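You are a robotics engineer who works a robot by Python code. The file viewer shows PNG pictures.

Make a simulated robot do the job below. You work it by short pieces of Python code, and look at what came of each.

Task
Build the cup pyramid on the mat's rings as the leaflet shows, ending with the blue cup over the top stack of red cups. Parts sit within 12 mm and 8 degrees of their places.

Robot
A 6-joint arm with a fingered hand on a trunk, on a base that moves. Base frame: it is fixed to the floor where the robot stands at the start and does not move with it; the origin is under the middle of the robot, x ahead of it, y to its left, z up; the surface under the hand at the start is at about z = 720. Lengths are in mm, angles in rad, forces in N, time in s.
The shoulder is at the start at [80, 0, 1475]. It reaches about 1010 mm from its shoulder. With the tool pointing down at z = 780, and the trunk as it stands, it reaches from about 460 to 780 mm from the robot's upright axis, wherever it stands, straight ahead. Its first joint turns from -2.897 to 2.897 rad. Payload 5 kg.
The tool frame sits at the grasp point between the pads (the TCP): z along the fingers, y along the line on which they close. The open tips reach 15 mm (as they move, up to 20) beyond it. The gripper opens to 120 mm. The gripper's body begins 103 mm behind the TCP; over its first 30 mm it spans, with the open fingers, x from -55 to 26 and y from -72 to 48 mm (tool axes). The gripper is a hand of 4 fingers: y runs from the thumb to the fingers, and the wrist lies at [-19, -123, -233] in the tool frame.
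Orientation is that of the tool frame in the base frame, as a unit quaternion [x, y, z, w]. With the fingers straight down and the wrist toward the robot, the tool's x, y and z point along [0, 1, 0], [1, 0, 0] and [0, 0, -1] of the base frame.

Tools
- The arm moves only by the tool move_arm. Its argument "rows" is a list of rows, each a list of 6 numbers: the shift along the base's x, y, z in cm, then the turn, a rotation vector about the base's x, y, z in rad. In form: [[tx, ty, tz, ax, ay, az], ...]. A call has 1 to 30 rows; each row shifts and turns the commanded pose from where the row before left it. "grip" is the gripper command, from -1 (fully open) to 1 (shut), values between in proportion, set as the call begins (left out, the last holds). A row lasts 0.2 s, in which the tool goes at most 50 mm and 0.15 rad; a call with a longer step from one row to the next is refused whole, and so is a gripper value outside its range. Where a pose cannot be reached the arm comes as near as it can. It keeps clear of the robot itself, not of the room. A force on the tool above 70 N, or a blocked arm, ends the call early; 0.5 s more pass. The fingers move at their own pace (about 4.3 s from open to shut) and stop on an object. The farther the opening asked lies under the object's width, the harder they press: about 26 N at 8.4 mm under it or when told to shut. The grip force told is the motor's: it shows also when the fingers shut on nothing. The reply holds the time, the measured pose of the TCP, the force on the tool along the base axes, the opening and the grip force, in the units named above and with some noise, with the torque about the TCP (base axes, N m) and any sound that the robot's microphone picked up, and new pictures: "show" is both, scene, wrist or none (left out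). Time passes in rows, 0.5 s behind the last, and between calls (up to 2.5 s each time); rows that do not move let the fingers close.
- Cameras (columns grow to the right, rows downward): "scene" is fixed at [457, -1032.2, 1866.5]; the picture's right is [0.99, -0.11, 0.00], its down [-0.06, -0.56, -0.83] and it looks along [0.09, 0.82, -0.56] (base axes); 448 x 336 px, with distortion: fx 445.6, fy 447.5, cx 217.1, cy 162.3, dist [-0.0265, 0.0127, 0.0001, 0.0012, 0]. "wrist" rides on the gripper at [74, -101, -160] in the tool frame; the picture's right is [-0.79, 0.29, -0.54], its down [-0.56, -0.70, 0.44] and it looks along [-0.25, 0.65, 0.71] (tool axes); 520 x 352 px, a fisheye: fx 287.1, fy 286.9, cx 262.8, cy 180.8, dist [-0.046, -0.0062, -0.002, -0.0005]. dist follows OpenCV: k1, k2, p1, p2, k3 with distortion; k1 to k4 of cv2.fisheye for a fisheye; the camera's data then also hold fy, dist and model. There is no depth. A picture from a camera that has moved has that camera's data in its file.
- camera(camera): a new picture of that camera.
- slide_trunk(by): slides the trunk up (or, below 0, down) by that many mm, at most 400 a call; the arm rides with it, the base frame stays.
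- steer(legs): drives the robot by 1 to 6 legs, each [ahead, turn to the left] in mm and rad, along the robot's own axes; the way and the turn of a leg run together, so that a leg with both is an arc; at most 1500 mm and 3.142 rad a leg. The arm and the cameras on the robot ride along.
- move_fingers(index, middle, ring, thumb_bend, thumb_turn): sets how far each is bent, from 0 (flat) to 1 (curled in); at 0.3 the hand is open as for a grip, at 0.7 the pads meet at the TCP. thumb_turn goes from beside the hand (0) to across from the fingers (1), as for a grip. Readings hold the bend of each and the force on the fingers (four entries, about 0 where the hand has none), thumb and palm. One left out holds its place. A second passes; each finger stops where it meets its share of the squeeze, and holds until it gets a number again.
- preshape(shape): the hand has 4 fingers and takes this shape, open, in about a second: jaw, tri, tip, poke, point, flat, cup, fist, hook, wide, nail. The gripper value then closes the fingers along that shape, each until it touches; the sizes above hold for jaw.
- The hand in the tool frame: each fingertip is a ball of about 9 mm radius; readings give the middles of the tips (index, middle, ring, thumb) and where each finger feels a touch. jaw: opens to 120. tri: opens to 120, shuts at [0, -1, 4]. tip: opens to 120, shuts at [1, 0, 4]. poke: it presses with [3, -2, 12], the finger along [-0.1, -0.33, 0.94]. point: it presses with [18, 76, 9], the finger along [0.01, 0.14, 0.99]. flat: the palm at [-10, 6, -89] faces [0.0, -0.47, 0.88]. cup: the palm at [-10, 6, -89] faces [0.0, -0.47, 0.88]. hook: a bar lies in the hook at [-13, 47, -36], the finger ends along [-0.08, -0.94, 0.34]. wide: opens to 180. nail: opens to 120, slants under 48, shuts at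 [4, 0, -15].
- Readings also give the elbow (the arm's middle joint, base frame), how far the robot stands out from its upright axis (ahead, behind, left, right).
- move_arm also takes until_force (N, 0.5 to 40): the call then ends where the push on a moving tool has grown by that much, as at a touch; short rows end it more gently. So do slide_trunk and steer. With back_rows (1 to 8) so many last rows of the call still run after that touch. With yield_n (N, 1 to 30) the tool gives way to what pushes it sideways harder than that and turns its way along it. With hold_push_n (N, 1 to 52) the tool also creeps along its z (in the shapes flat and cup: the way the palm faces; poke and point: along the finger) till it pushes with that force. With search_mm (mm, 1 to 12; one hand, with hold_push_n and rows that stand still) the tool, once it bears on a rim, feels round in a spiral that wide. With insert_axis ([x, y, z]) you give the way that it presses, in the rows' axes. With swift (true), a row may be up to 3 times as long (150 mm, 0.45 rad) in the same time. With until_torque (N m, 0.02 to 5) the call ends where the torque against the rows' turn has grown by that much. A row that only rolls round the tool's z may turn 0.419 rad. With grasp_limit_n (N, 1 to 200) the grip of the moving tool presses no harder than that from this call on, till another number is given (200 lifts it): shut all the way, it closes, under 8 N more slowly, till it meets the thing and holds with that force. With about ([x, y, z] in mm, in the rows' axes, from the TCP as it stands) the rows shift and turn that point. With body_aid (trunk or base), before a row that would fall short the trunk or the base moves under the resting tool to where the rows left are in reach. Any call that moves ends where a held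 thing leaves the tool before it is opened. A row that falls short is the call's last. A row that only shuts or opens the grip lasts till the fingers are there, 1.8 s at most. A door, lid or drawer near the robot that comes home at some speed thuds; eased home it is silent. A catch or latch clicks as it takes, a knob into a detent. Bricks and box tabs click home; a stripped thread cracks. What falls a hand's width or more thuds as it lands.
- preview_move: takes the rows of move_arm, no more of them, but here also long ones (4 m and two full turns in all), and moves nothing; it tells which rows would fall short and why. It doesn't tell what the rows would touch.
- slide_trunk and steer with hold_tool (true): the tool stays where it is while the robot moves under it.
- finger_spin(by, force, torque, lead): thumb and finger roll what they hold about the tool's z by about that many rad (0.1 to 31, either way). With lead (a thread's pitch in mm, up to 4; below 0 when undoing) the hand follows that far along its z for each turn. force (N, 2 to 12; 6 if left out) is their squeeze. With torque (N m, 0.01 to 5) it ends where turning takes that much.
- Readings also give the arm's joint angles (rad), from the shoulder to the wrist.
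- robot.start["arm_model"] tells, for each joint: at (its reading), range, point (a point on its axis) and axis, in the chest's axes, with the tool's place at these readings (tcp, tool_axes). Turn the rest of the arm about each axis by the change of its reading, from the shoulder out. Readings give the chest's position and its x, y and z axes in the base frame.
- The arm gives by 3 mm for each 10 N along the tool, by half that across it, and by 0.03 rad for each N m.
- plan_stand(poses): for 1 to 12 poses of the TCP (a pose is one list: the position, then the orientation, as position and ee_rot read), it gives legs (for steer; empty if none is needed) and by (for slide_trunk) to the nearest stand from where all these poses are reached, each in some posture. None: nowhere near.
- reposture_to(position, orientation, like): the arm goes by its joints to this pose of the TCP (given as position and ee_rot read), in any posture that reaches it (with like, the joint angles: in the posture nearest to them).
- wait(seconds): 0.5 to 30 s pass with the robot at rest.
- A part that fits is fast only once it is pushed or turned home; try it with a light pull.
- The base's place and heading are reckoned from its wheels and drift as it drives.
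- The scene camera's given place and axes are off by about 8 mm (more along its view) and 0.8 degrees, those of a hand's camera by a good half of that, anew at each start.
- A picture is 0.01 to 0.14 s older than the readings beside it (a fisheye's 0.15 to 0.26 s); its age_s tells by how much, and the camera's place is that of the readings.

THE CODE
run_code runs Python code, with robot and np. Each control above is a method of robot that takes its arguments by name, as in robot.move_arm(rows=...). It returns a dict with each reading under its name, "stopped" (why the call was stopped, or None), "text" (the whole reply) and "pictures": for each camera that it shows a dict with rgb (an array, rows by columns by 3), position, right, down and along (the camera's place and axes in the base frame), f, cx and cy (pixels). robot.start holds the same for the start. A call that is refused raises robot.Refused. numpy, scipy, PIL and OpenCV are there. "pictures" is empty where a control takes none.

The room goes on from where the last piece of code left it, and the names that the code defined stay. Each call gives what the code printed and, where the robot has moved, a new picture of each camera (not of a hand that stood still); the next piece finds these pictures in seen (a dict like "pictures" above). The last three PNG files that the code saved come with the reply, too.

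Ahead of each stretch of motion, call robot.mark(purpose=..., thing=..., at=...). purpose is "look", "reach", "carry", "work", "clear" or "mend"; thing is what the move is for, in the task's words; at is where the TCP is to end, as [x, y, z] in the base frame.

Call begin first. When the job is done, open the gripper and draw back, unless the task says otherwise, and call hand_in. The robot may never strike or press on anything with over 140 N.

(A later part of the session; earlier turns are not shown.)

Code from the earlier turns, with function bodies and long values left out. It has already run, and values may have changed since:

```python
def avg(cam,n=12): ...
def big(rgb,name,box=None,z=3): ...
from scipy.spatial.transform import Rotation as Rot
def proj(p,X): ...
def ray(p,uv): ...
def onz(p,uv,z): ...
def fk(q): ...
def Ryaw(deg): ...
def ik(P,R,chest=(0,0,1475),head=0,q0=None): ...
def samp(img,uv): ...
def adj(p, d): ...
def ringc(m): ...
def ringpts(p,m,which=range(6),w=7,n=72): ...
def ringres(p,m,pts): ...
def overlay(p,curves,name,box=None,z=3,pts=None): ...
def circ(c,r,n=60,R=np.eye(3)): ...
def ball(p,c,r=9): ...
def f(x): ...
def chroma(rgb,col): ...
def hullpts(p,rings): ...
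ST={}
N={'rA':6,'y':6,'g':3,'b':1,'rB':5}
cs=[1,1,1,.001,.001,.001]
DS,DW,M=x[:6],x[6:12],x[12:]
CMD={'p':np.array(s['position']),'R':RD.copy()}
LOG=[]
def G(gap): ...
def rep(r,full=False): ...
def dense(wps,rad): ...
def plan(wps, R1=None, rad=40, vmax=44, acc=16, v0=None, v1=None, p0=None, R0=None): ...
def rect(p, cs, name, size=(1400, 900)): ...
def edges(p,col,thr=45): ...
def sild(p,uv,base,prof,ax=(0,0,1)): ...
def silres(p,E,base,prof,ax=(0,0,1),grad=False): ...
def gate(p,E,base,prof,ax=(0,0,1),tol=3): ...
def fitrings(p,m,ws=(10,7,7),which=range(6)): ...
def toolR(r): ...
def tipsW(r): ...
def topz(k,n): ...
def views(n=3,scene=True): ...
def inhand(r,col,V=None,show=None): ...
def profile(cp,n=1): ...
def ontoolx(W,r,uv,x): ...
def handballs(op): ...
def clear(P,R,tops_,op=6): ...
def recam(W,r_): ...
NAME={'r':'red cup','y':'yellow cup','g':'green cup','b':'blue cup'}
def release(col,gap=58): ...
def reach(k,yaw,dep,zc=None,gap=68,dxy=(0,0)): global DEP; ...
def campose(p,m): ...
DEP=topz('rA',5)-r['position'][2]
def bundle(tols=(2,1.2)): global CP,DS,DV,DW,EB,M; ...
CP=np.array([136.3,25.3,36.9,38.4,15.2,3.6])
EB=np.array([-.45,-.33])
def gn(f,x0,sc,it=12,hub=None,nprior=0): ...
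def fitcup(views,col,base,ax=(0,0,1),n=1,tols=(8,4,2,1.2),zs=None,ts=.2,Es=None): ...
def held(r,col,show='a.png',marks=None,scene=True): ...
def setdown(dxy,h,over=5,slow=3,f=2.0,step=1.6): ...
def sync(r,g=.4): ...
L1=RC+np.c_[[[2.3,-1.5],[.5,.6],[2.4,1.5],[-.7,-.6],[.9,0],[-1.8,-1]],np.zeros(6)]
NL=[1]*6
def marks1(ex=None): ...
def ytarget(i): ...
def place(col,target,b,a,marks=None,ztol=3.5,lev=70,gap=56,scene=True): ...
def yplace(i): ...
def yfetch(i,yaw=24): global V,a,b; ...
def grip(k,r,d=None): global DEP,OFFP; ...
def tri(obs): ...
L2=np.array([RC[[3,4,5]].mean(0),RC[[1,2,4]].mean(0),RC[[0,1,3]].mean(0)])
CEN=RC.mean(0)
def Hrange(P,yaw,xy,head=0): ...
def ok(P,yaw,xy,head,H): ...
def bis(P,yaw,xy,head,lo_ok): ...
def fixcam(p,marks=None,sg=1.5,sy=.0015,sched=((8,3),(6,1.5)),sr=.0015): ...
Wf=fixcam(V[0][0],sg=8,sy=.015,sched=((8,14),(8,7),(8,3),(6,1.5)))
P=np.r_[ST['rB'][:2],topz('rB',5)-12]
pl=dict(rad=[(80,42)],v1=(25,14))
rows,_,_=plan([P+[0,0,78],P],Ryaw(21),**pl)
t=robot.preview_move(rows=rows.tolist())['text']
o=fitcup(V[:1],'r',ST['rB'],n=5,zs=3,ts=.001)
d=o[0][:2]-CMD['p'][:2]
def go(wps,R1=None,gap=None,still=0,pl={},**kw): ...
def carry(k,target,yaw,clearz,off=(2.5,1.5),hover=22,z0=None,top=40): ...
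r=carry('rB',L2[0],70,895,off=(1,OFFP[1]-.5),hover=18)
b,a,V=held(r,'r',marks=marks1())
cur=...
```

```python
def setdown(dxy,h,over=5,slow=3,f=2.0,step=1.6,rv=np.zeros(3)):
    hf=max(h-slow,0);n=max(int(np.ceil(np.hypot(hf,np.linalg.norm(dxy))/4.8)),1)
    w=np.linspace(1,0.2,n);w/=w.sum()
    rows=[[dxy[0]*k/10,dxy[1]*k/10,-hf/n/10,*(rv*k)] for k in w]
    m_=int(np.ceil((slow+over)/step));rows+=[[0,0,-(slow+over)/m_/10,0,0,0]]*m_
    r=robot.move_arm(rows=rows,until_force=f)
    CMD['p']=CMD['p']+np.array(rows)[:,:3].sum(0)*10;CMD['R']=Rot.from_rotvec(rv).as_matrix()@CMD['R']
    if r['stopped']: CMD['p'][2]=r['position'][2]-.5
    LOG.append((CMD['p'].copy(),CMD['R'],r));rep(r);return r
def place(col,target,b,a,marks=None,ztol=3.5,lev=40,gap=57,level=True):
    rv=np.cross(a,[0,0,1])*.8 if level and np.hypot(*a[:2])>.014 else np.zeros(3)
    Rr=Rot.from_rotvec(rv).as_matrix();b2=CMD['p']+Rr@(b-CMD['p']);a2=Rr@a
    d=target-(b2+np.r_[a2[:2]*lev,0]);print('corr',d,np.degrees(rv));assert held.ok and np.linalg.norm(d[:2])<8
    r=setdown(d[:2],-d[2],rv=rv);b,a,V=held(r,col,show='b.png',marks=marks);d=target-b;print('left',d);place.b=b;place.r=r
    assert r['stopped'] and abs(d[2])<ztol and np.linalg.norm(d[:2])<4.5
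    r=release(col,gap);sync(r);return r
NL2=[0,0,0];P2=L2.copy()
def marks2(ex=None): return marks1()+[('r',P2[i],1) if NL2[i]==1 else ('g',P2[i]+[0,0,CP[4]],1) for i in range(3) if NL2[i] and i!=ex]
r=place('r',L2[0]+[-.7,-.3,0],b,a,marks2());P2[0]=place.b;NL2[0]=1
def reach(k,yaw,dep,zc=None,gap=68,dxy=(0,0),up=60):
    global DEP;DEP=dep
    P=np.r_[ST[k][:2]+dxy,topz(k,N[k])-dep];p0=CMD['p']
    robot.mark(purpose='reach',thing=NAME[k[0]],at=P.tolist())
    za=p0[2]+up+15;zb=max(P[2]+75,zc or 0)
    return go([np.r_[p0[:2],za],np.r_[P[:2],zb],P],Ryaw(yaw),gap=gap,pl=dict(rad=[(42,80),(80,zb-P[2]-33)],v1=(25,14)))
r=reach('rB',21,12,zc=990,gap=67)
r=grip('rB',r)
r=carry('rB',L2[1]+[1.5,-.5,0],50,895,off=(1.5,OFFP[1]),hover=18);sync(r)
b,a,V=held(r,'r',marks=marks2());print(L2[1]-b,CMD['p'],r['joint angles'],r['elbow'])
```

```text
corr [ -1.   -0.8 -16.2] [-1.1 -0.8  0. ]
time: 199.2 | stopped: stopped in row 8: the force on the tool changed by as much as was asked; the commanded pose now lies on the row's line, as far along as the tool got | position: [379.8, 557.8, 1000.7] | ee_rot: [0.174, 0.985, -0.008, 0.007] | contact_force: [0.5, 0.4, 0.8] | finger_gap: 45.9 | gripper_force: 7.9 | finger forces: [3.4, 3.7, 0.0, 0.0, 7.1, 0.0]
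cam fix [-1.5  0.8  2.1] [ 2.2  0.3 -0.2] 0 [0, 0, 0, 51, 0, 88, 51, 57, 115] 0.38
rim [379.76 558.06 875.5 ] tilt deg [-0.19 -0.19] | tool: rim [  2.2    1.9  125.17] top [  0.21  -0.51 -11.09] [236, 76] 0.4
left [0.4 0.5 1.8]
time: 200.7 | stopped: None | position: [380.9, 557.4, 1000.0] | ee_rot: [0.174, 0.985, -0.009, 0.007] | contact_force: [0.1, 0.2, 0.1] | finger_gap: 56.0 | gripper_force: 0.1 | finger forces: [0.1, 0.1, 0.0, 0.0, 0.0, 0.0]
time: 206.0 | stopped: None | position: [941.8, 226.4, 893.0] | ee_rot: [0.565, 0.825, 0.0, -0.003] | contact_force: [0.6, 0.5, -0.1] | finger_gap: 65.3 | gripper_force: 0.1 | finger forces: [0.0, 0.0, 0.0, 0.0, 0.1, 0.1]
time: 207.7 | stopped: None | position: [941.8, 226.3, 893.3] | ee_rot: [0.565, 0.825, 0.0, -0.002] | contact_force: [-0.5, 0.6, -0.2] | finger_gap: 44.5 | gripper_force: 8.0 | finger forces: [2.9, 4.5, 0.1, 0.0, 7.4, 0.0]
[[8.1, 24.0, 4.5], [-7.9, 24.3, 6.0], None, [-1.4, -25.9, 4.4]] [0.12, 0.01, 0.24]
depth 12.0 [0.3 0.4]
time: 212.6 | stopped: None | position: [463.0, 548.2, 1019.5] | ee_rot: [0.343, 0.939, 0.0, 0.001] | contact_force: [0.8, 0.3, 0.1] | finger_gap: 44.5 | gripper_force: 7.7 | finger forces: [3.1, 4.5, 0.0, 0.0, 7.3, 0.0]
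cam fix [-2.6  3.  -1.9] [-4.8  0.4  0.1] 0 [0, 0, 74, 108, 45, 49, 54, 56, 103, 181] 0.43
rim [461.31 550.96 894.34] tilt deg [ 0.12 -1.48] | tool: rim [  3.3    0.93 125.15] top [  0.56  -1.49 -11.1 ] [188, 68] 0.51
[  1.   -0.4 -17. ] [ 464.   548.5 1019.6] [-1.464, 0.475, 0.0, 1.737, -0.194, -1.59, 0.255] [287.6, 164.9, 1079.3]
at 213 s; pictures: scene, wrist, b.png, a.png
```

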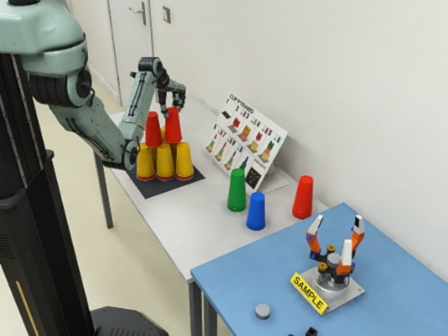

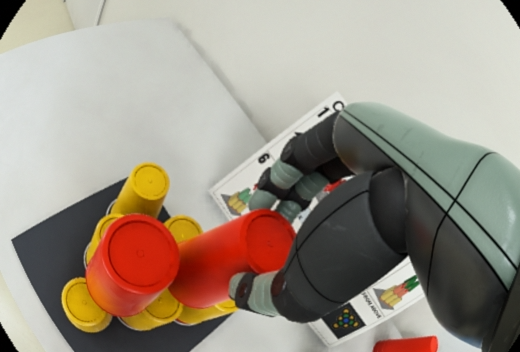

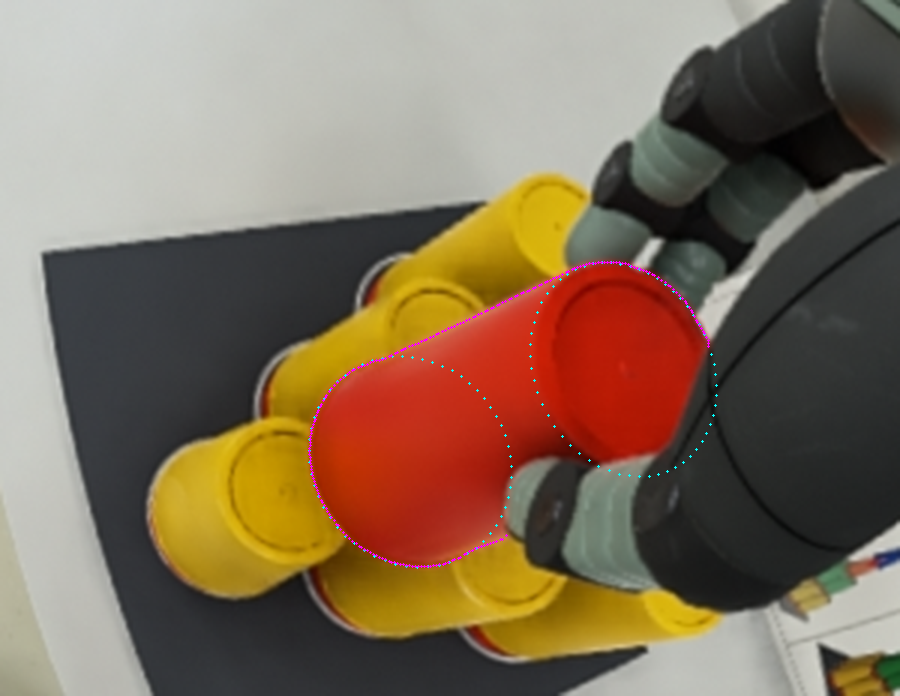

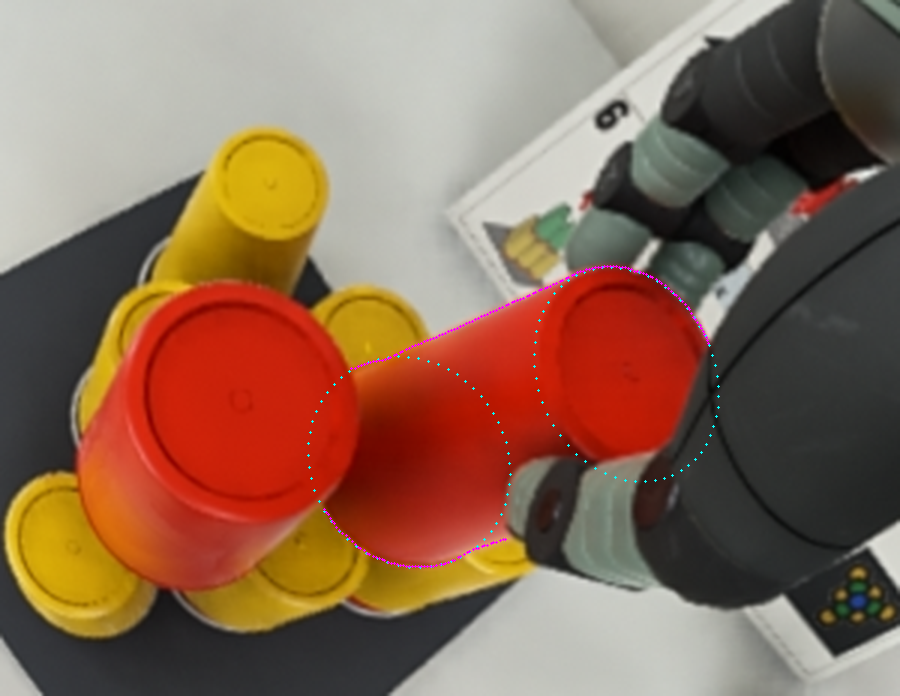

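```python
L2[:,2]=876.3
r=place('r',L2[1]+[.3,0,0],b,a,marks2());P2[1]=place.b;NL2[1]=1
r=reach('rB',21,12,zc=990,gap=67)
r=grip('rB',r)
r=carry('rB',L2[2]+[1,.5,0],27,1014,off=(2,OFFP[1]),hover=22,z0=895);sync(r)
b,a,V=held(r,'r',marks=marks2());print(L2[2]-b,CMD['p'],r['joint angles'],r['elbow'])
```

```text
corr [  1.    2.4 -18. ] [-1.2 -0.1  0. ]
time: 215.1 | stopped: stopped in row 9: the force on the tool changed by as much as was asked; the commanded pose now lies on the row's line, as far along as the tool got | position: [465.2, 550.0, 1000.4] | ee_rot: [0.343, 0.939, -0.009, 0.003] | contact_force: [-0.6, -0.3, 1.4] | finger_gap: 44.1 | gripper_force: 8.1 | finger forces: [2.1, 5.0, 0.1, 0.0, 7.3, 0.1]
cam fix [-1.9  2.6 -0.7] [-3.3 -0.7  0.1] 0 [0, 0, 76, 114, 49, 42, 57, 59, 105, 183] 0.41
rim [464.03 550.54 875.22] tilt deg [-0.67  0.01] | tool: rim [  2.72   1.52 125.15] top [  2.34  -1.52 -11.12] [174, 66] 0.53
left [-1.5 -0.   1.1]
time: 216.9 | stopped: None | position: [465.3, 550.1, 999.9] | ee_rot: [0.343, 0.939, -0.009, 0.004] | contact_force: [0.4, -0.7, 0.6] | finger_gap: 56.9 | gripper_force: 0.1 | finger forces: [0.0, 0.0, 0.1, 0.0, 0.0, 0.0]
time: 222.0 | stopped: None | position: [942.9, 226.7, 878.1] | ee_rot: [0.566, 0.825, 0.001, -0.002] | contact_force: [0.0, -0.2, -0.3] | finger_gap: 66.9 | gripper_force: 0.1 | finger forces: [0.1, 0.0, 0.0, 0.0, 0.1, 0.1]
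time: 223.9 | stopped: None | position: [942.6, 226.5, 877.7] | ee_rot: [0.566, 0.825, 0.0, -0.001] | contact_force: [0.3, -1.2, 0.2] | finger_gap: 44.6 | gripper_force: 8.5 | finger forces: [3.1, 5.0, 0.0, 0.0, 8.2, 0.0]
[[8.3, 22.5, 4.8], [-10.2, 23.9, 5.1], None, [-0.1, -28.0, 4.7]] [0.01, 0.01, 0.13]
depth 12.0 [ 0.3 -1.3]
time: 230.0 | stopped: None | position: [433.7, 625.1, 1021.8] | ee_rot: [0.522, 0.853, 0.002, -0.001] | contact_force: [-0.7, -0.1, 0.0] | finger_gap: 42.8 | gripper_force: 7.8 | finger forces: [3.1, 5.3, 0.0, 0.0, 8.5, 0.0]
cam fix [-4.2  2.  -1. ] [-3.  -1.5  2.5] 0 [136, 10, 80, 109, 0, 0, 108, 0, 0, 75, 92] 0.3
rim [432.32 624.35 896.99] tilt deg [-1.34  0.2 ] | tool: rim [ -0.51  -1.87 124.81] top [  1.88  -4.16 -11.45] [214, 22] 0.5
[ -3.6   0.9 -20.7] [ 432.6  624.8 1022.3] [-1.634, 0.672, 0.0, 1.382, -0.485, -1.6, 0.761] [264.4, 236.9, 1133.3]
at 230 s; pictures: scene, wrist, b.png, a.png
```

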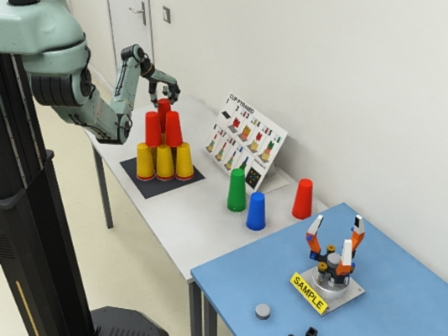

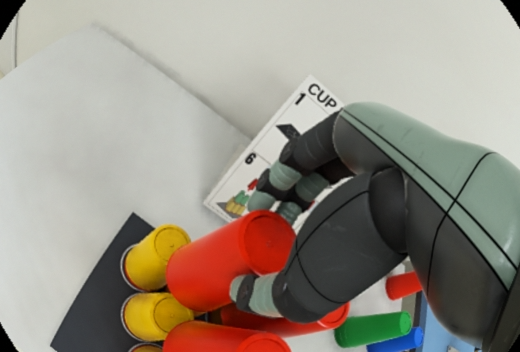

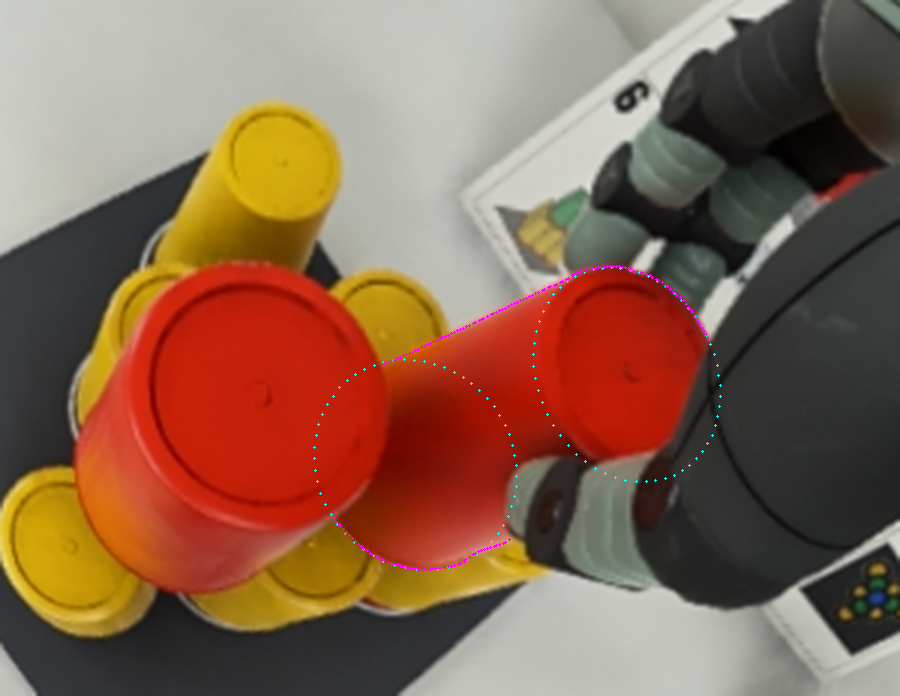

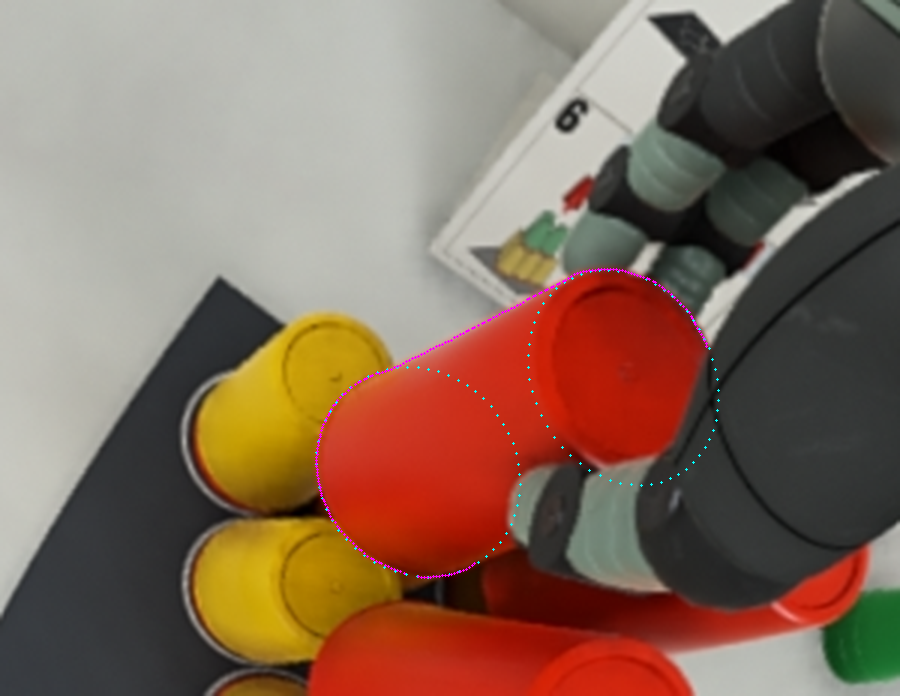

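```python
a=a*[.7,.7,1];a/=np.linalg.norm(a)
r=place('r',L2[2]+[.3,.5,0],b,a,marks2());P2[2]=place.b;NL2[2]=1
r=reach('g',35,10,zc=1040,gap=67)
r=grip('g',r)
V=views();V[0]=(fixcam(V[0][0]),EB[1]);print(P2-L2)
cur=[]
for c in P2: cur+=[circ(c+[0,0,CP[0]-1.5],CP[1]-.5),circ(c+[0,0,1],CP[3])]
overlay(V[1][0],cur,'c.png',(110,85,230,205),8)
def standing():
    L=[(L1[i],NL[i]) for i in range(6)]+[(P2[i],NL2[i]) for i in range(3) if NL2[i]]+[(ST[k],N[k]) for k in ST if N[k]]
    if NT: L.append((PT3,NT))
    return L
NT=0
def cupclear(rows,L,skip,p0=None):
    P=(CMD['p'] if p0 is None else p0)+np.cumsum(np.repeat(np.array(rows)[:,:3],5,0)*2,0)-[0,0,L];o=[]
    for c,n in standing():
        if any(np.linalg.norm(c[:2]-np.array(s_)[:2])<15 for s_ in skip): continue
        dz=P[:,2]-(c[2]+CP[0]+CP[4]*(n-1));h=np.linalg.norm(P[:,:2]-c[:2],axis=1)-CP[3]-np.clip(25.3-.085*np.minimum(dz,0),0,38.4)
        o.append(np.hypot(np.clip(h,0,None),np.clip(dz,0,None)).min())
    return np.array(o)
def carry2(k,target,yaw,za,vias,zb,top,off,hover,dry=False,zs=None):
    R=Ryaw(yaw);L=CP[0]-DEP;T=np.array(target)-R@np.r_[off,L];p0=CMD['p']
    zs=zs or (topz(k,N[k]-1)+4 if N[k]>1 else ST[k][2]+40)+L
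    wps=[np.r_[p0[:2],za]]+vias+[np.r_[T[:2],zb],T+[0,0,hover]]
    pl=dict(rad=[(za-zs,70)]+[(90,70)]*len(vias)+[(80,top)],v0=(15,12),v1=(40,22))
    rows,_,_=plan(wps,R,**pl);c=cupclear(rows,L,[p0,target]);print(len(rows),c,'rim when plumb',zb-top-L)
    if dry: print(robot.preview_move(rows=rows.tolist()[:30])['text']);return
    assert c.min()>5
    robot.mark(purpose='carry',thing=NAME[k[0]],at=T.tolist())
    r=go(wps,R,still=2,pl=pl);N[k]-=1;sync(r);return r
B2=np.array([2.5,-2,0])
def gtarget(i): return np.r_[(P2[i,:2]*.7+L2[i,:2]*.3),P2[i,2]+CP[4]]
carry2('g',gtarget(0)+B2,84,1050,[[560,490,1155]],1170,28,(1.5,OFFP[1]),45,dry=True)
```

```text
corr [ -1.5   1.1 -20.7] [ 0.1  0.7 -0. ]
time: 232.5 | stopped: stopped in row 9: the force on the tool changed by as much as was asked; the commanded pose now lies on the row's line, as far along as the tool got | position: [431.4, 627.0, 1000.8] | ee_rot: [0.522, 0.853, 0.0, -0.004] | contact_force: [0.1, -0.6, 0.7] | finger_gap: 42.3 | gripper_force: 7.7 | finger forces: [3.6, 5.0, 0.0, 0.0, 8.5, 0.1]
cam fix [-3.9  1.8  0.6] [-2.  -1.6  2.6] 0 [136, 19, 64, 120, 1, 0, 108, 0, 0, 83, 86] 0.3
rim [427.02 626.26 876.21] tilt deg [-0.91  0.09] | tool: rim [  0.48  -3.71 124.62] top [  2.6   -6.11 -11.65] [225, 9] 0.47
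left [ 2.  -0.5  0.1]
time: 234.0 | stopped: None | position: [431.5, 627.1, 1000.5] | ee_rot: [0.522, 0.853, 0.001, -0.004] | contact_force: [0.0, -0.3, 0.8] | finger_gap: 56.8 | gripper_force: 0.0 | finger forces: [0.1, 0.0, 0.0, 0.0, 0.0, 0.0]
time: 238.7 | stopped: None | position: [693.5, 293.2, 878.7] | ee_rot: [0.462, 0.887, -0.001, -0.001] | contact_force: [0.2, -0.2, -0.2] | finger_gap: 66.7 | gripper_force: 0.1 | finger forces: [0.0, 0.0, 0.0, 0.0, 0.1, 0.0]
time: 240.4 | stopped: None | position: [693.4, 293.6, 878.2] | ee_rot: [0.462, 0.887, -0.001, -0.001] | contact_force: [0.4, -0.5, 0.6] | finger_gap: 44.5 | gripper_force: 8.0 | finger forces: [3.2, 4.7, 0.0, 0.0, 7.9, 0.0]
[[9.5, 23.3, 5.4], [-9.6, 24.3, 5.9], None, [-0.1, -27.2, 3.9]] [0.13, 0.35, -0.09]
depth 10.8 [ 0.3 -1.7]
cam fix [ 0.7  2.1 -0.5] [ 2.2 -0.9 -1.5] 0 [44, 62, 0] 0.62
[[-1.1 -0.8 -0.8]
 [ 1.8  0.  -1.1]
 [-1.7  1.  -0.1]]
23 [ 85.1  65.9  84.3  60.   60.   60.   10.   10.5  51.2 182.6] rim when plumb 1016.4703961561988
every row is in reach
fingertips at the last pose, as now bent (base frame): [[375.0, 588.0, 1057.0], [399.0, 586.0, 1057.0], [416.0, 546.0, 1133.0], [380.0, 523.0, 1058.0]]
at 240 s; pictures: scene, wrist, b.png, c.png
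```

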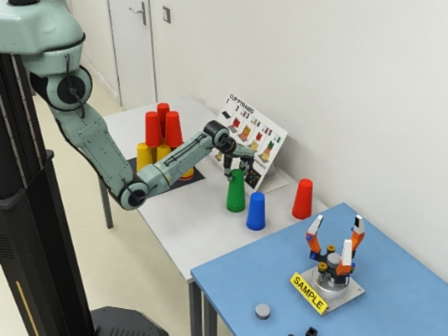

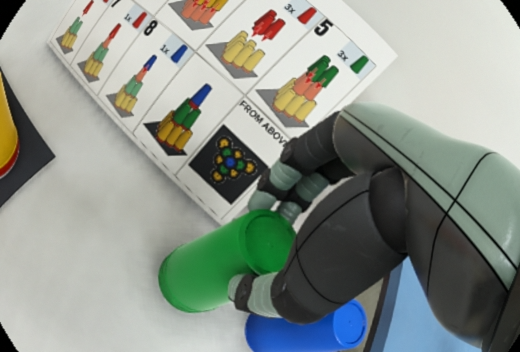

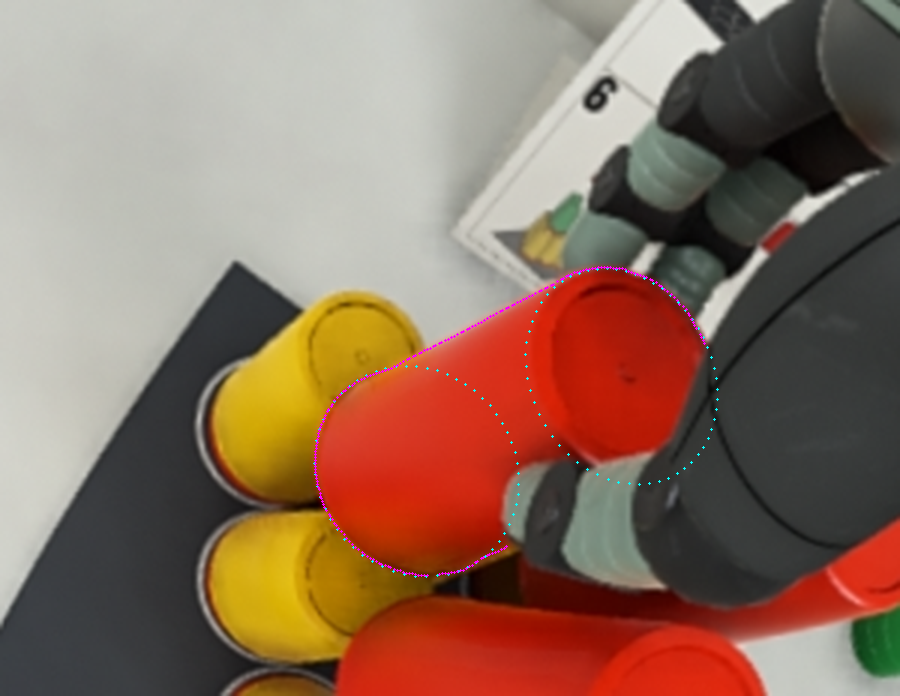

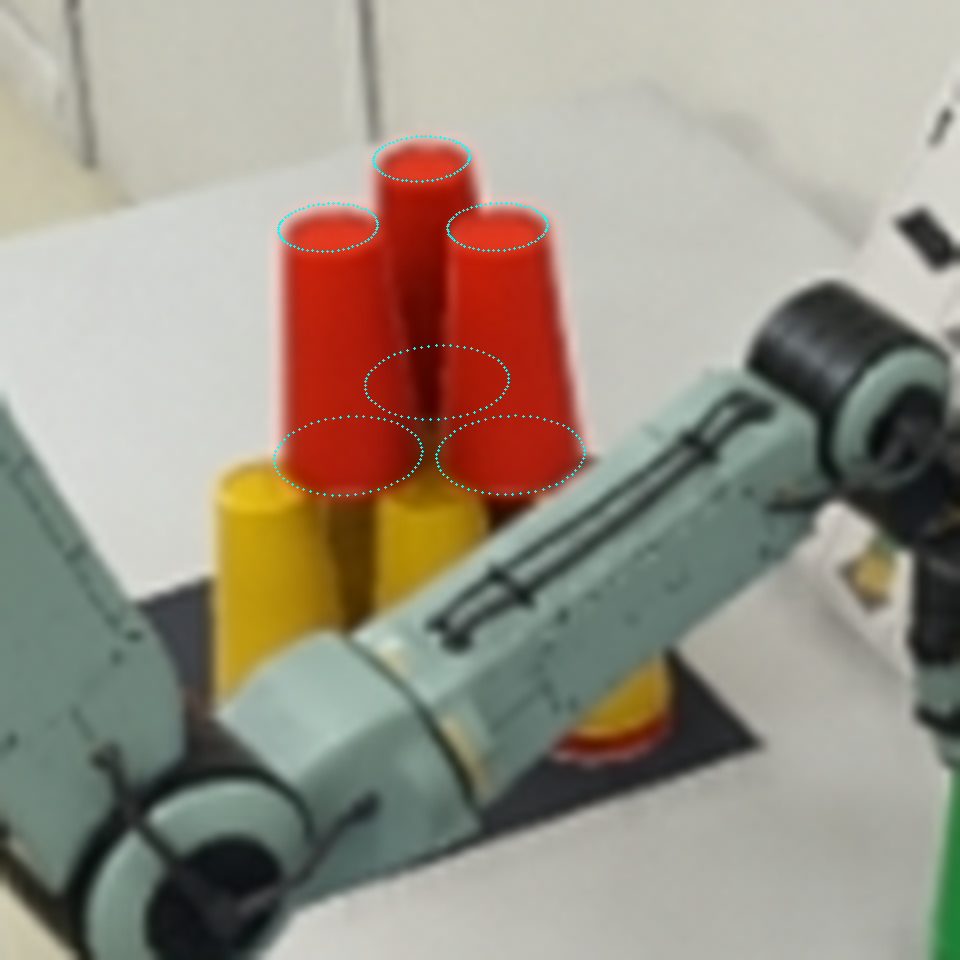

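```python
r=carry2('g',gtarget(0)+B2,84,1060,[[560,490,1165]],1175,30,(1.5,OFFP[1]),45)
b,a,V=held(r,'g',marks=marks2(0));print(gtarget(0)-b,CMD['p'],r['joint angles'],r['chest position'])
print('finger room',clear(gtarget(0)+[0,0,CP[0]-DEP],Ryaw(84),[P2[i]+[0,0,CP[0]] for i in (1,2)],op=5.5))
```

```text
23 [ 85.1  65.9  84.3  60.   60.   60.   10.   10.5  51.2 182.6] rim when plumb 1019.4703961561988
time: 245.5 | stopped: None | position: [383.8, 555.7, 1061.5] | ee_rot: [0.054, 0.999, -0.002, -0.002] | contact_force: [0.5, -0.4, -0.1] | finger_gap: 44.5 | gripper_force: 7.8 | finger forces: [3.5, 4.4, 0.0, 0.1, 7.8, 0.1]
cam fix [-2.1  1.2 -1.3] [-1.1  0.7  3.1] 0 [0, 0, 0, 52, 0, 28, 49, 52, 109, 96, 11] 0.32
rim [382.36 556.41 935.66] tilt deg [ 0.59 -0.4 ] | tool: rim [  1.03   1.08 125.84] top [  0.05  -0.29 -10.45] [186, 64] 0.45
[ -2.3   1.9 -45. ] [ 384.1  557.  1061.3] [-1.473, 0.51, 0.0, 1.822, 0.161, -1.705, -0.188] [129.8, -16.9, 1426.4]
finger room 2.8
at 246 s; pictures: scene, wrist, a.png
```

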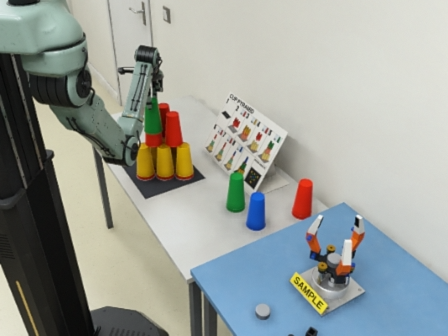

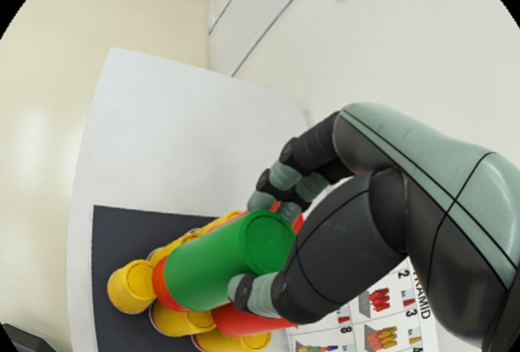

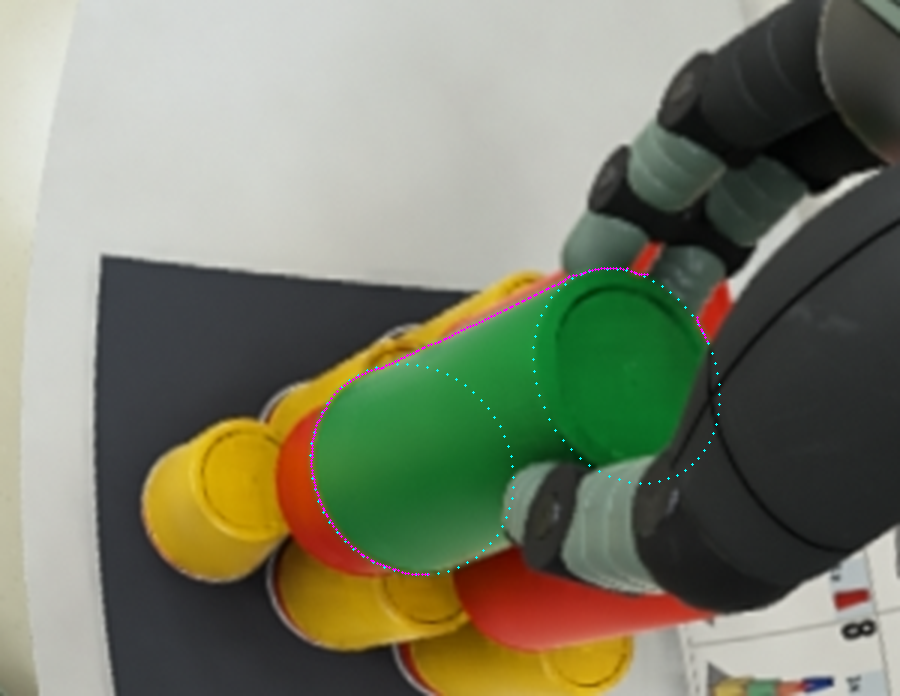

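```python
def gplace(i):
    r=place('g',gtarget(i),b,a,marks2(i),lev=70,gap=56);P2[i,:2]=place.b[:2];NL2[i]=2;print('P2',P2[i]-L2[i]);return r
def entry(rows,L,target,p0=None):
    # least height of the held rim over the top of the cup it is to cover, while not yet plumb over it
    P=(CMD['p'] if p0 is None else p0)+np.cumsum(np.repeat(np.array(rows)[:,:3],5,0)*2,0)-[0,0,L]
    h=np.linalg.norm(P[:,:2]-P[-1,:2],axis=1);m_=(h>4)&(h<72)
    return (P[m_,2]-(target[2]-CP[4]+CP[0])).min()
def carry2(k,target,yaw,za,vias,zb,top,off,hover,dry=False,zs=None,nest=True):
    R=Ryaw(yaw);L=CP[0]-DEP;T=np.array(target)-R@np.r_[off,L];p0=CMD['p']
    zs=zs or (topz(k,N[k]-1)+4 if N[k]>1 else ST[k][2]+40)+L
    wps=[np.r_[p0[:2],za]]+vias+[np.r_[T[:2],zb],T+[0,0,hover]]
    pl=dict(rad=[(za-zs,70)]+[(90,70)]*len(vias)+[(80,top)],v0=(15,12),v1=(40,22))
    rows,_,_=plan(wps,R,**pl);c=cupclear(rows,L,[p0,target]);e=entry(rows,L,target) if nest else 99;print(len(rows),c,'entry',round(e,1))
    if dry: print(robot.preview_move(rows=rows.tolist()[:30])['text']);return
    assert c.min()>5 and e>10
    robot.mark(purpose='carry',thing=NAME[k[0]],at=T.tolist())
    r=go(wps,R,still=2,pl=pl);N[k]-=1;sync(r);return r
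r=gplace(0)
r=reach('g',35,10,zc=1000,gap=67,dxy=(1,.5))
r=grip('g',r)
B2=np.array([1.7,-1,0])
r=carry2('g',gtarget(1)+B2,52,1050,[[560,480,1163]],1175,30,(1.2,OFFP[1]),45)
b,a,V=held(r,'g',marks=marks2(1));print(gtarget(1)-b,CMD['p'],r['joint angles'],r['chest position'])
```

```text
corr [ -3.    2.4 -45. ] [0. 0. 0.]
time: 248.7 | stopped: stopped in row 13: the force on the tool changed by as much as was asked; the commanded pose now lies on the row's line, as far along as the tool got | position: [382.5, 559.8, 1014.4] | ee_rot: [0.054, 0.999, -0.002, -0.002] | contact_force: [0.0, 0.2, -0.7] | finger_gap: 45.0 | gripper_force: 8.2 | finger forces: [3.5, 4.7, 0.0, 0.0, 8.2, 0.0]
cam fix [-1.1  1.8 -0.8] [-0.8  0.6  3.2] 0 [0, 0, 0, 34, 0, 18, 56, 62, 122, 160, 3] 0.3
rim [381.22 561.15 889.04] tilt deg [ 0.62 -0.05] | tool: rim [  0.95   1.73 125.36] top [ -0.03   1.2  -10.93] [184, 63] 0.42
left [-1.1 -2.9  1.7]
time: 250.1 | stopped: None | position: [382.6, 559.9, 1014.6] | ee_rot: [0.054, 0.999, -0.002, -0.002] | contact_force: [-0.2, 0.2, -0.2] | finger_gap: 55.5 | gripper_force: 0.0 | finger forces: [0.0, 0.0, 0.1, 0.0, 0.0, 0.0]
P2 [ 0.4  2.3 -0.8]
time: 254.6 | stopped: None | position: [694.6, 294.6, 866.1] | ee_rot: [0.46, 0.888, -0.001, 0.002] | contact_force: [-0.3, -0.4, -0.2] | finger_gap: 65.5 | gripper_force: 0.1 | finger forces: [0.1, 0.0, 0.0, 0.0, 0.0, 0.0]
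time: 256.3 | stopped: None | position: [694.7, 294.6, 866.1] | ee_rot: [0.46, 0.888, -0.001, 0.001] | contact_force: [0.3, -0.4, -0.3] | finger_gap: 45.6 | gripper_force: 8.4 | finger forces: [3.0, 3.7, 0.0, 0.1, 6.9, 0.0]
[[9.0, 22.7, 5.3], [-9.4, 23.7, 5.2], None, [-0.2, -26.1, 4.8]] [-0.19, -0.05, 0.11]
depth 9.3 [ 0.3 -0.1]
21 [ 86.6  59.7  59.7  69.3  59.7  89.6  14.4  16.5  50.1 180.4] entry 16.7
time: 261.1 | stopped: None | position: [466.7, 548.9, 1064.4] | ee_rot: [0.325, 0.946, 0.001, 0.0] | contact_force: [-0.8, 0.0, -0.3] | finger_gap: 44.4 | gripper_force: 8.0 | finger forces: [3.1, 3.8, 0.1, 0.0, 7.0, 0.0]
cam fix [-2.4  3.   1.5] [-0.  -0.9  0.2] 0 [0, 0, 0, 42, 0, 70, 41, 50, 94, 82, 63] 0.39
rim [464.37 550.4  936.8 ] tilt deg [-0.44 -0.49] | tool: rim [  2.68  -0.49 127.6 ] top [ 2.87 -1.79 -8.7 ] [109, 74] 0.69
[ -0.9   0.1 -46.4] [ 466.4  548.9 1063.2] [-1.449, 0.536, 0.0, 1.777, -0.161, -1.681, 0.199] [129.7, -16.9, 1426.4]
at 261 s; pictures: scene, wrist, b.png, a.png
```

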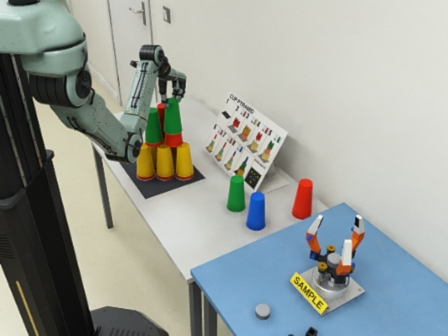

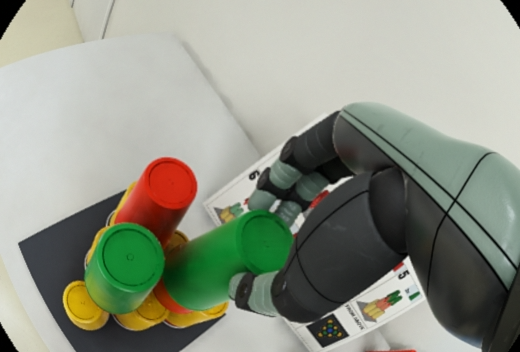

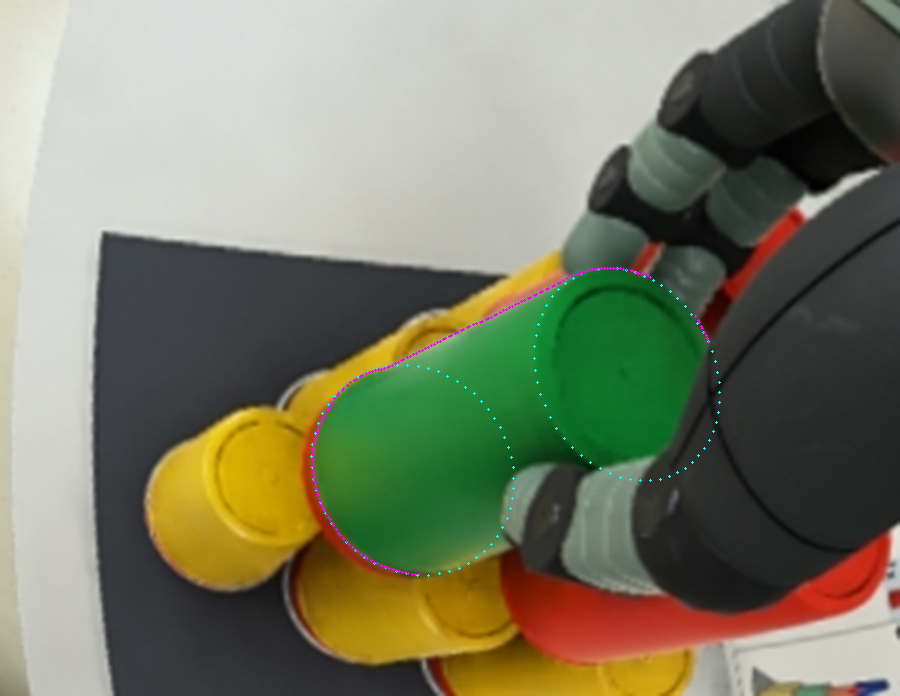

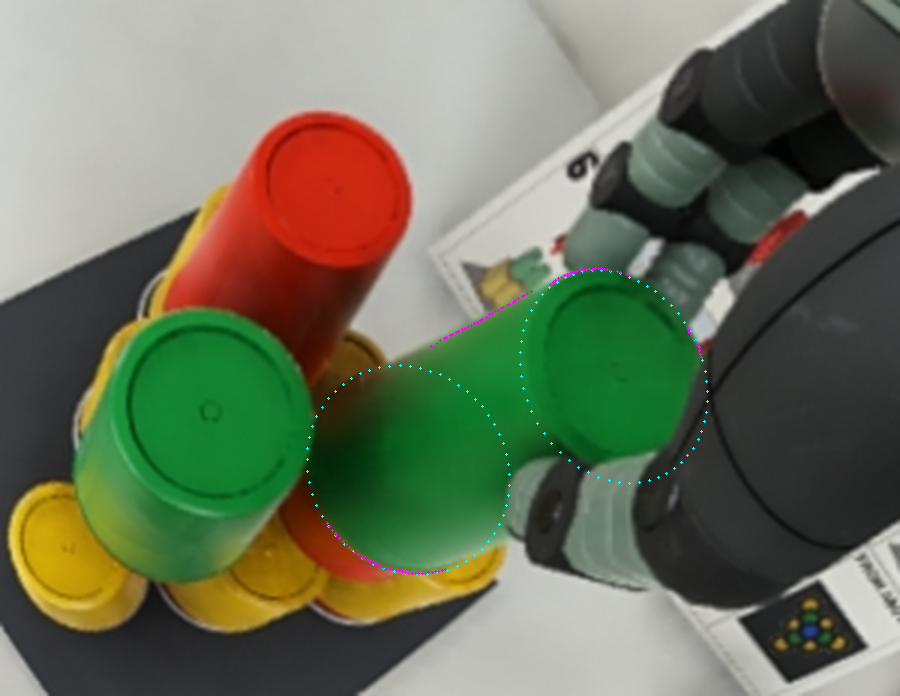

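```python
r=gplace(1)
r=reach('g',30,11,zc=960,gap=67,dxy=(1,.5))
r=grip('g',r)
r=carry2('g',gtarget(2)+[2.5,-1,0],27,1020,[[580,530,1175]],1190,40,(1.2,OFFP[1]),45)
b,a,V=held(r,'g',marks=marks2(2));print(gtarget(2)-b,CMD['p'],r['joint angles'],r['chest position'])
```

```text
corr [ -0.3   0.7 -46.4] [0. 0. 0.]
time: 264.4 | stopped: stopped in row 14: the force on the tool changed by as much as was asked; the commanded pose now lies on the row's line, as far along as the tool got | position: [466.3, 550.2, 1019.3] | ee_rot: [0.325, 0.946, 0.0, -0.001] | contact_force: [0.2, 0.9, -0.4] | finger_gap: 44.4 | gripper_force: 8.6 | finger forces: [3.1, 4.4, 0.0, 0.0, 7.4, 0.0]
cam fix [-3.7  1.4  0.1] [-2.3 -1.9  0.4] 0 [0, 0, 0, 31, 0, 70, 30, 54, 108, 98, 98] 0.45
rim [465.73 551.5  891.94] tilt deg [-0.54  0.07] | tool: rim [  1.01   0.76 127.37] top [ 2.38  0.01 -8.93] [99, 71] 0.51
left [-2.2 -1.  -1.5]
time: 266.1 | stopped: None | position: [466.3, 550.3, 1019.5] | ee_rot: [0.325, 0.946, 0.001, 0.0] | contact_force: [-0.1, -0.1, 0.2] | finger_gap: 56.0 | gripper_force: 0.1 | finger forces: [0.0, 0.1, 0.0, 0.0, 0.0, 0.0]
P2 [ 3.5  1.  -1.1]
time: 270.1 | stopped: None | position: [696.7, 294.6, 847.5] | ee_rot: [0.5, 0.866, 0.001, -0.001] | contact_force: [-0.6, 0.1, 0.1] | finger_gap: 65.3 | gripper_force: 0.1 | finger forces: [0.0, 0.1, 0.0, 0.0, 0.1, 0.0]
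time: 272.0 | stopped: None | position: [696.4, 294.6, 847.9] | ee_rot: [0.5, 0.866, 0.001, 0.0] | contact_force: [-0.4, -0.3, 0.8] | finger_gap: 44.6 | gripper_force: 7.4 | finger forces: [2.9, 3.8, 0.1, 0.0, 7.4, 0.1]
[[9.6, 23.3, 5.6], [-9.1, 23.2, 5.5], None, [0.1, -28.1, 4.2]] [0.19, -0.19, 0.17]
depth 11.4 [ 0.3 -2. ]
24 [ 60.7  60.7  85.3  60.7  68.4  89.2  10.3   9.1  48.4 178.2] entry 24.7
time: 277.3 | stopped: None | position: [429.9, 627.9, 1063.4] | ee_rot: [0.523, 0.852, -0.001, -0.001] | contact_force: [-0.4, -0.2, -1.4] | finger_gap: 45.2 | gripper_force: 7.9 | finger forces: [2.4, 4.3, 0.0, 0.1, 7.1, 0.1]
cam fix [-2.5  2.1 -0.7] [-2.5 -1.1  0.9] 0 [63, 93, 96, 0, 0, 91, 0, 18, 26, 26] 0.32
rim [426.36 629.14 938.19] tilt deg [-0.63 -0.15] | tool: rim [  2.63  -2.25 125.22] top [  3.07  -4.12 -11.07] [157, 20] 0.51
[  1.2  -3.2 -46.8] [ 431.4  626.  1062.1] [-1.641, 0.726, 0.0, 1.414, -0.494, -1.686, 0.726] [129.7, -16.8, 1426.4]
at 277 s; pictures: scene, wrist, b.png, a.png
```

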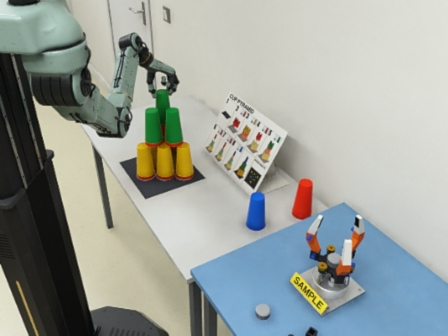

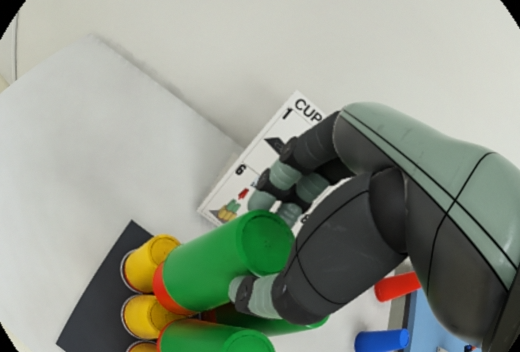

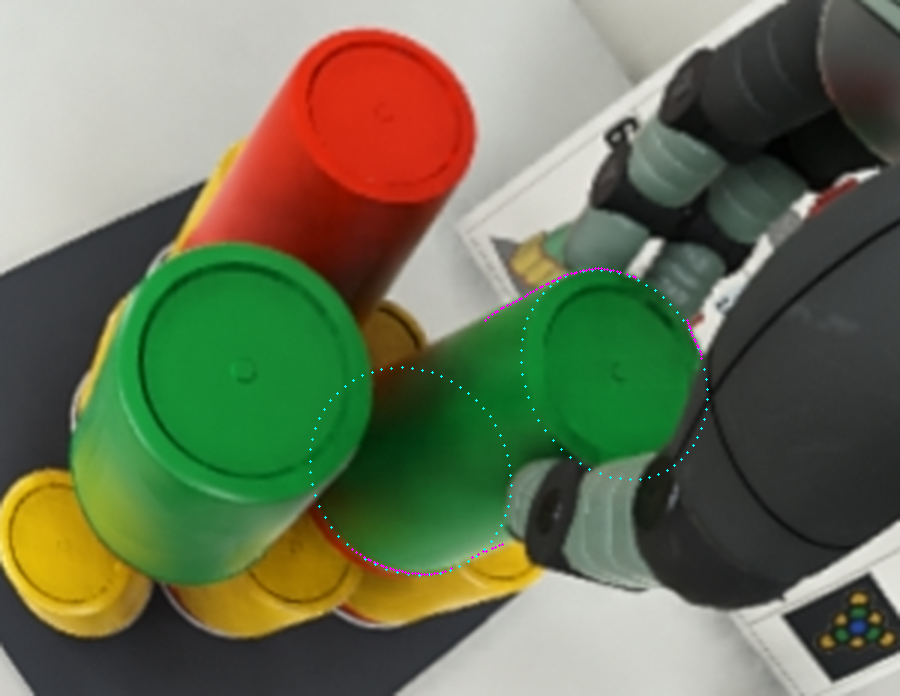

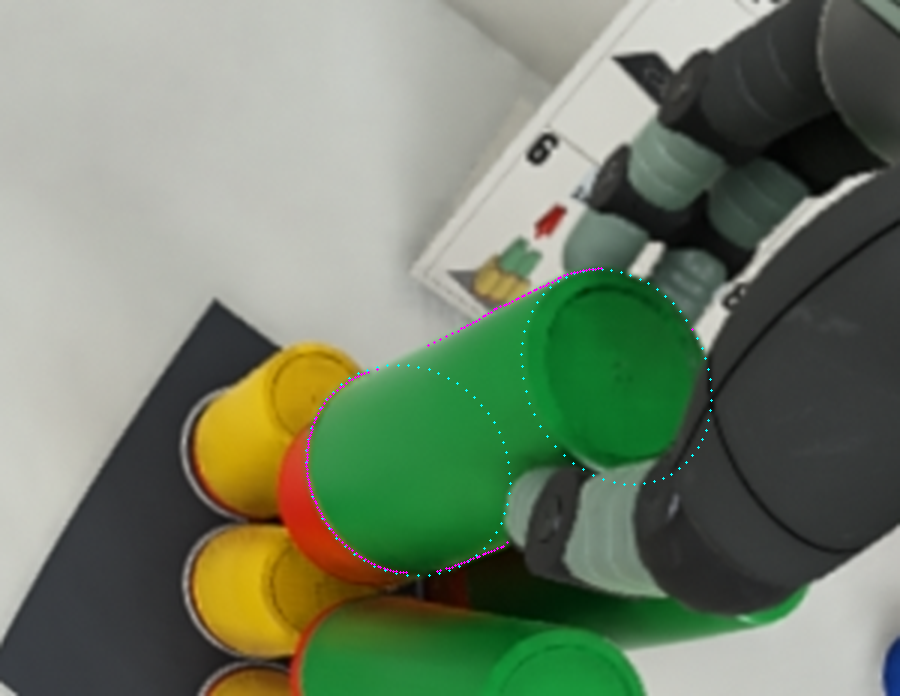

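```python
b=b+[.3,-.8,0]
r=gplace(2)
r=reach('rB',21,12,zc=1010,gap=67)
r=grip('rB',r)
PT3=np.r_[(CEN[:2]+P2[:,:2].mean(0))/2,1027.3];print(PT3)
r=carry2('rB',PT3+[2,-1.3,0],68,1035,[[570,495,1178]],1192,20,(1.5,OFFP[1]),18,nest=False)
b,a,V=held(r,'r',marks=marks2());print(PT3-b,CMD['p'],r['joint angles'],r['chest position'])
cur=[circ(c+[0,0,CP[4]+CP[0]-1.5],CP[1]-.5) for c in P2]
overlay(V[0][0],cur+[circ(PT3,CP[3],30)],'c.png',(0,100,360,352),3.5)
```

```text
corr [  1.6  -2.2 -46.8] [0. 0. 0.]
time: 280.4 | stopped: stopped in row 13: the force on the tool changed by as much as was asked; the commanded pose now lies on the row's line, as far along as the tool got | position: [433.3, 622.6, 1016.1] | ee_rot: [0.523, 0.852, -0.002, 0.0] | contact_force: [-0.5, 1.0, 0.9] | finger_gap: 45.5 | gripper_force: 8.1 | finger forces: [2.9, 4.8, 0.0, 0.1, 7.7, 0.1]
cam fix [-2.1  3.1  0.6] [-0.1 -1.7  2.7] 0 [68, 77, 119, 0, 0, 96, 0, 14, 48, 58] 0.31
rim [429.8  623.64 891.05] tilt deg [-0.55  0.36] | tool: rim [  2.77  -2.22 125.05] top [  3.85  -3.47 -11.24] [129, 2] 0.37
left [-2.3  2.3  0.4]
time: 281.9 | stopped: None | position: [433.4, 622.8, 1015.7] | ee_rot: [0.523, 0.852, -0.002, 0.0] | contact_force: [-0.4, -0.1, 0.4] | finger_gap: 55.9 | gripper_force: 0.1 | finger forces: [0.0, 0.0, 0.1, 0.0, 0.1, 0.1]
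P2 [ 1.1 -1.6 -0.1]
time: 287.9 | stopped: None | position: [940.4, 225.9, 863.7] | ee_rot: [0.564, 0.826, -0.001, 0.0] | contact_force: [-0.2, -0.4, -1.0] | finger_gap: 65.8 | gripper_force: 0.1 | finger forces: [0.0, 0.0, 0.0, 0.0, 0.1, 0.0]
time: 289.6 | stopped: None | position: [940.4, 225.8, 864.1] | ee_rot: [0.564, 0.826, 0.0, 0.001] | contact_force: [0.6, 0.5, 0.6] | finger_gap: 45.0 | gripper_force: 7.9 | finger forces: [3.2, 4.7, 0.1, 0.1, 8.0, 0.1]
[[8.6, 23.9, 4.8], [-9.9, 26.4, 4.8], None, [-1.1, -26.4, 4.3]] [-0.08, 0.1, 0.11]
depth 11.4 [ 0.3 -0.2]
[ 424.8  578.5 1027.3]
24 [172.4 169.6 170.4 169.6 169.6 173.4  18.3  18.6  17.6 117.2] entry 99
time: 294.9 | stopped: None | position: [430.7, 575.0, 1168.3] | ee_rot: [0.191, 0.982, 0.0, 0.0] | contact_force: [-0.5, -0.4, -0.4] | finger_gap: 44.5 | gripper_force: 7.7 | finger forces: [3.3, 4.4, 0.0, 0.0, 7.9, 0.0]
cam fix [-3.1  0.8  0.2] [-2.3 -1.2  0.2] 0 [0, 0, 47, 0, 62, 37, 46, 83, 82, 71, 77] 0.28
rim [ 424.78  574.46 1042.95] tilt deg [ 1.24 -0.34] | tool: rim [  5.28  -2.72 125.35] top [  2.25  -2.38 -10.91] [239, 81] 0.73
[ -0.    4.  -15.6] [ 429.2  576.1 1169.5] [-1.468, 0.728, 0.0, 1.792, -0.003, -1.874, 0.005] [130.0, -17.1, 1426.4]
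at 295 s; pictures: scene, wrist, b.png, a.png, c.png
```

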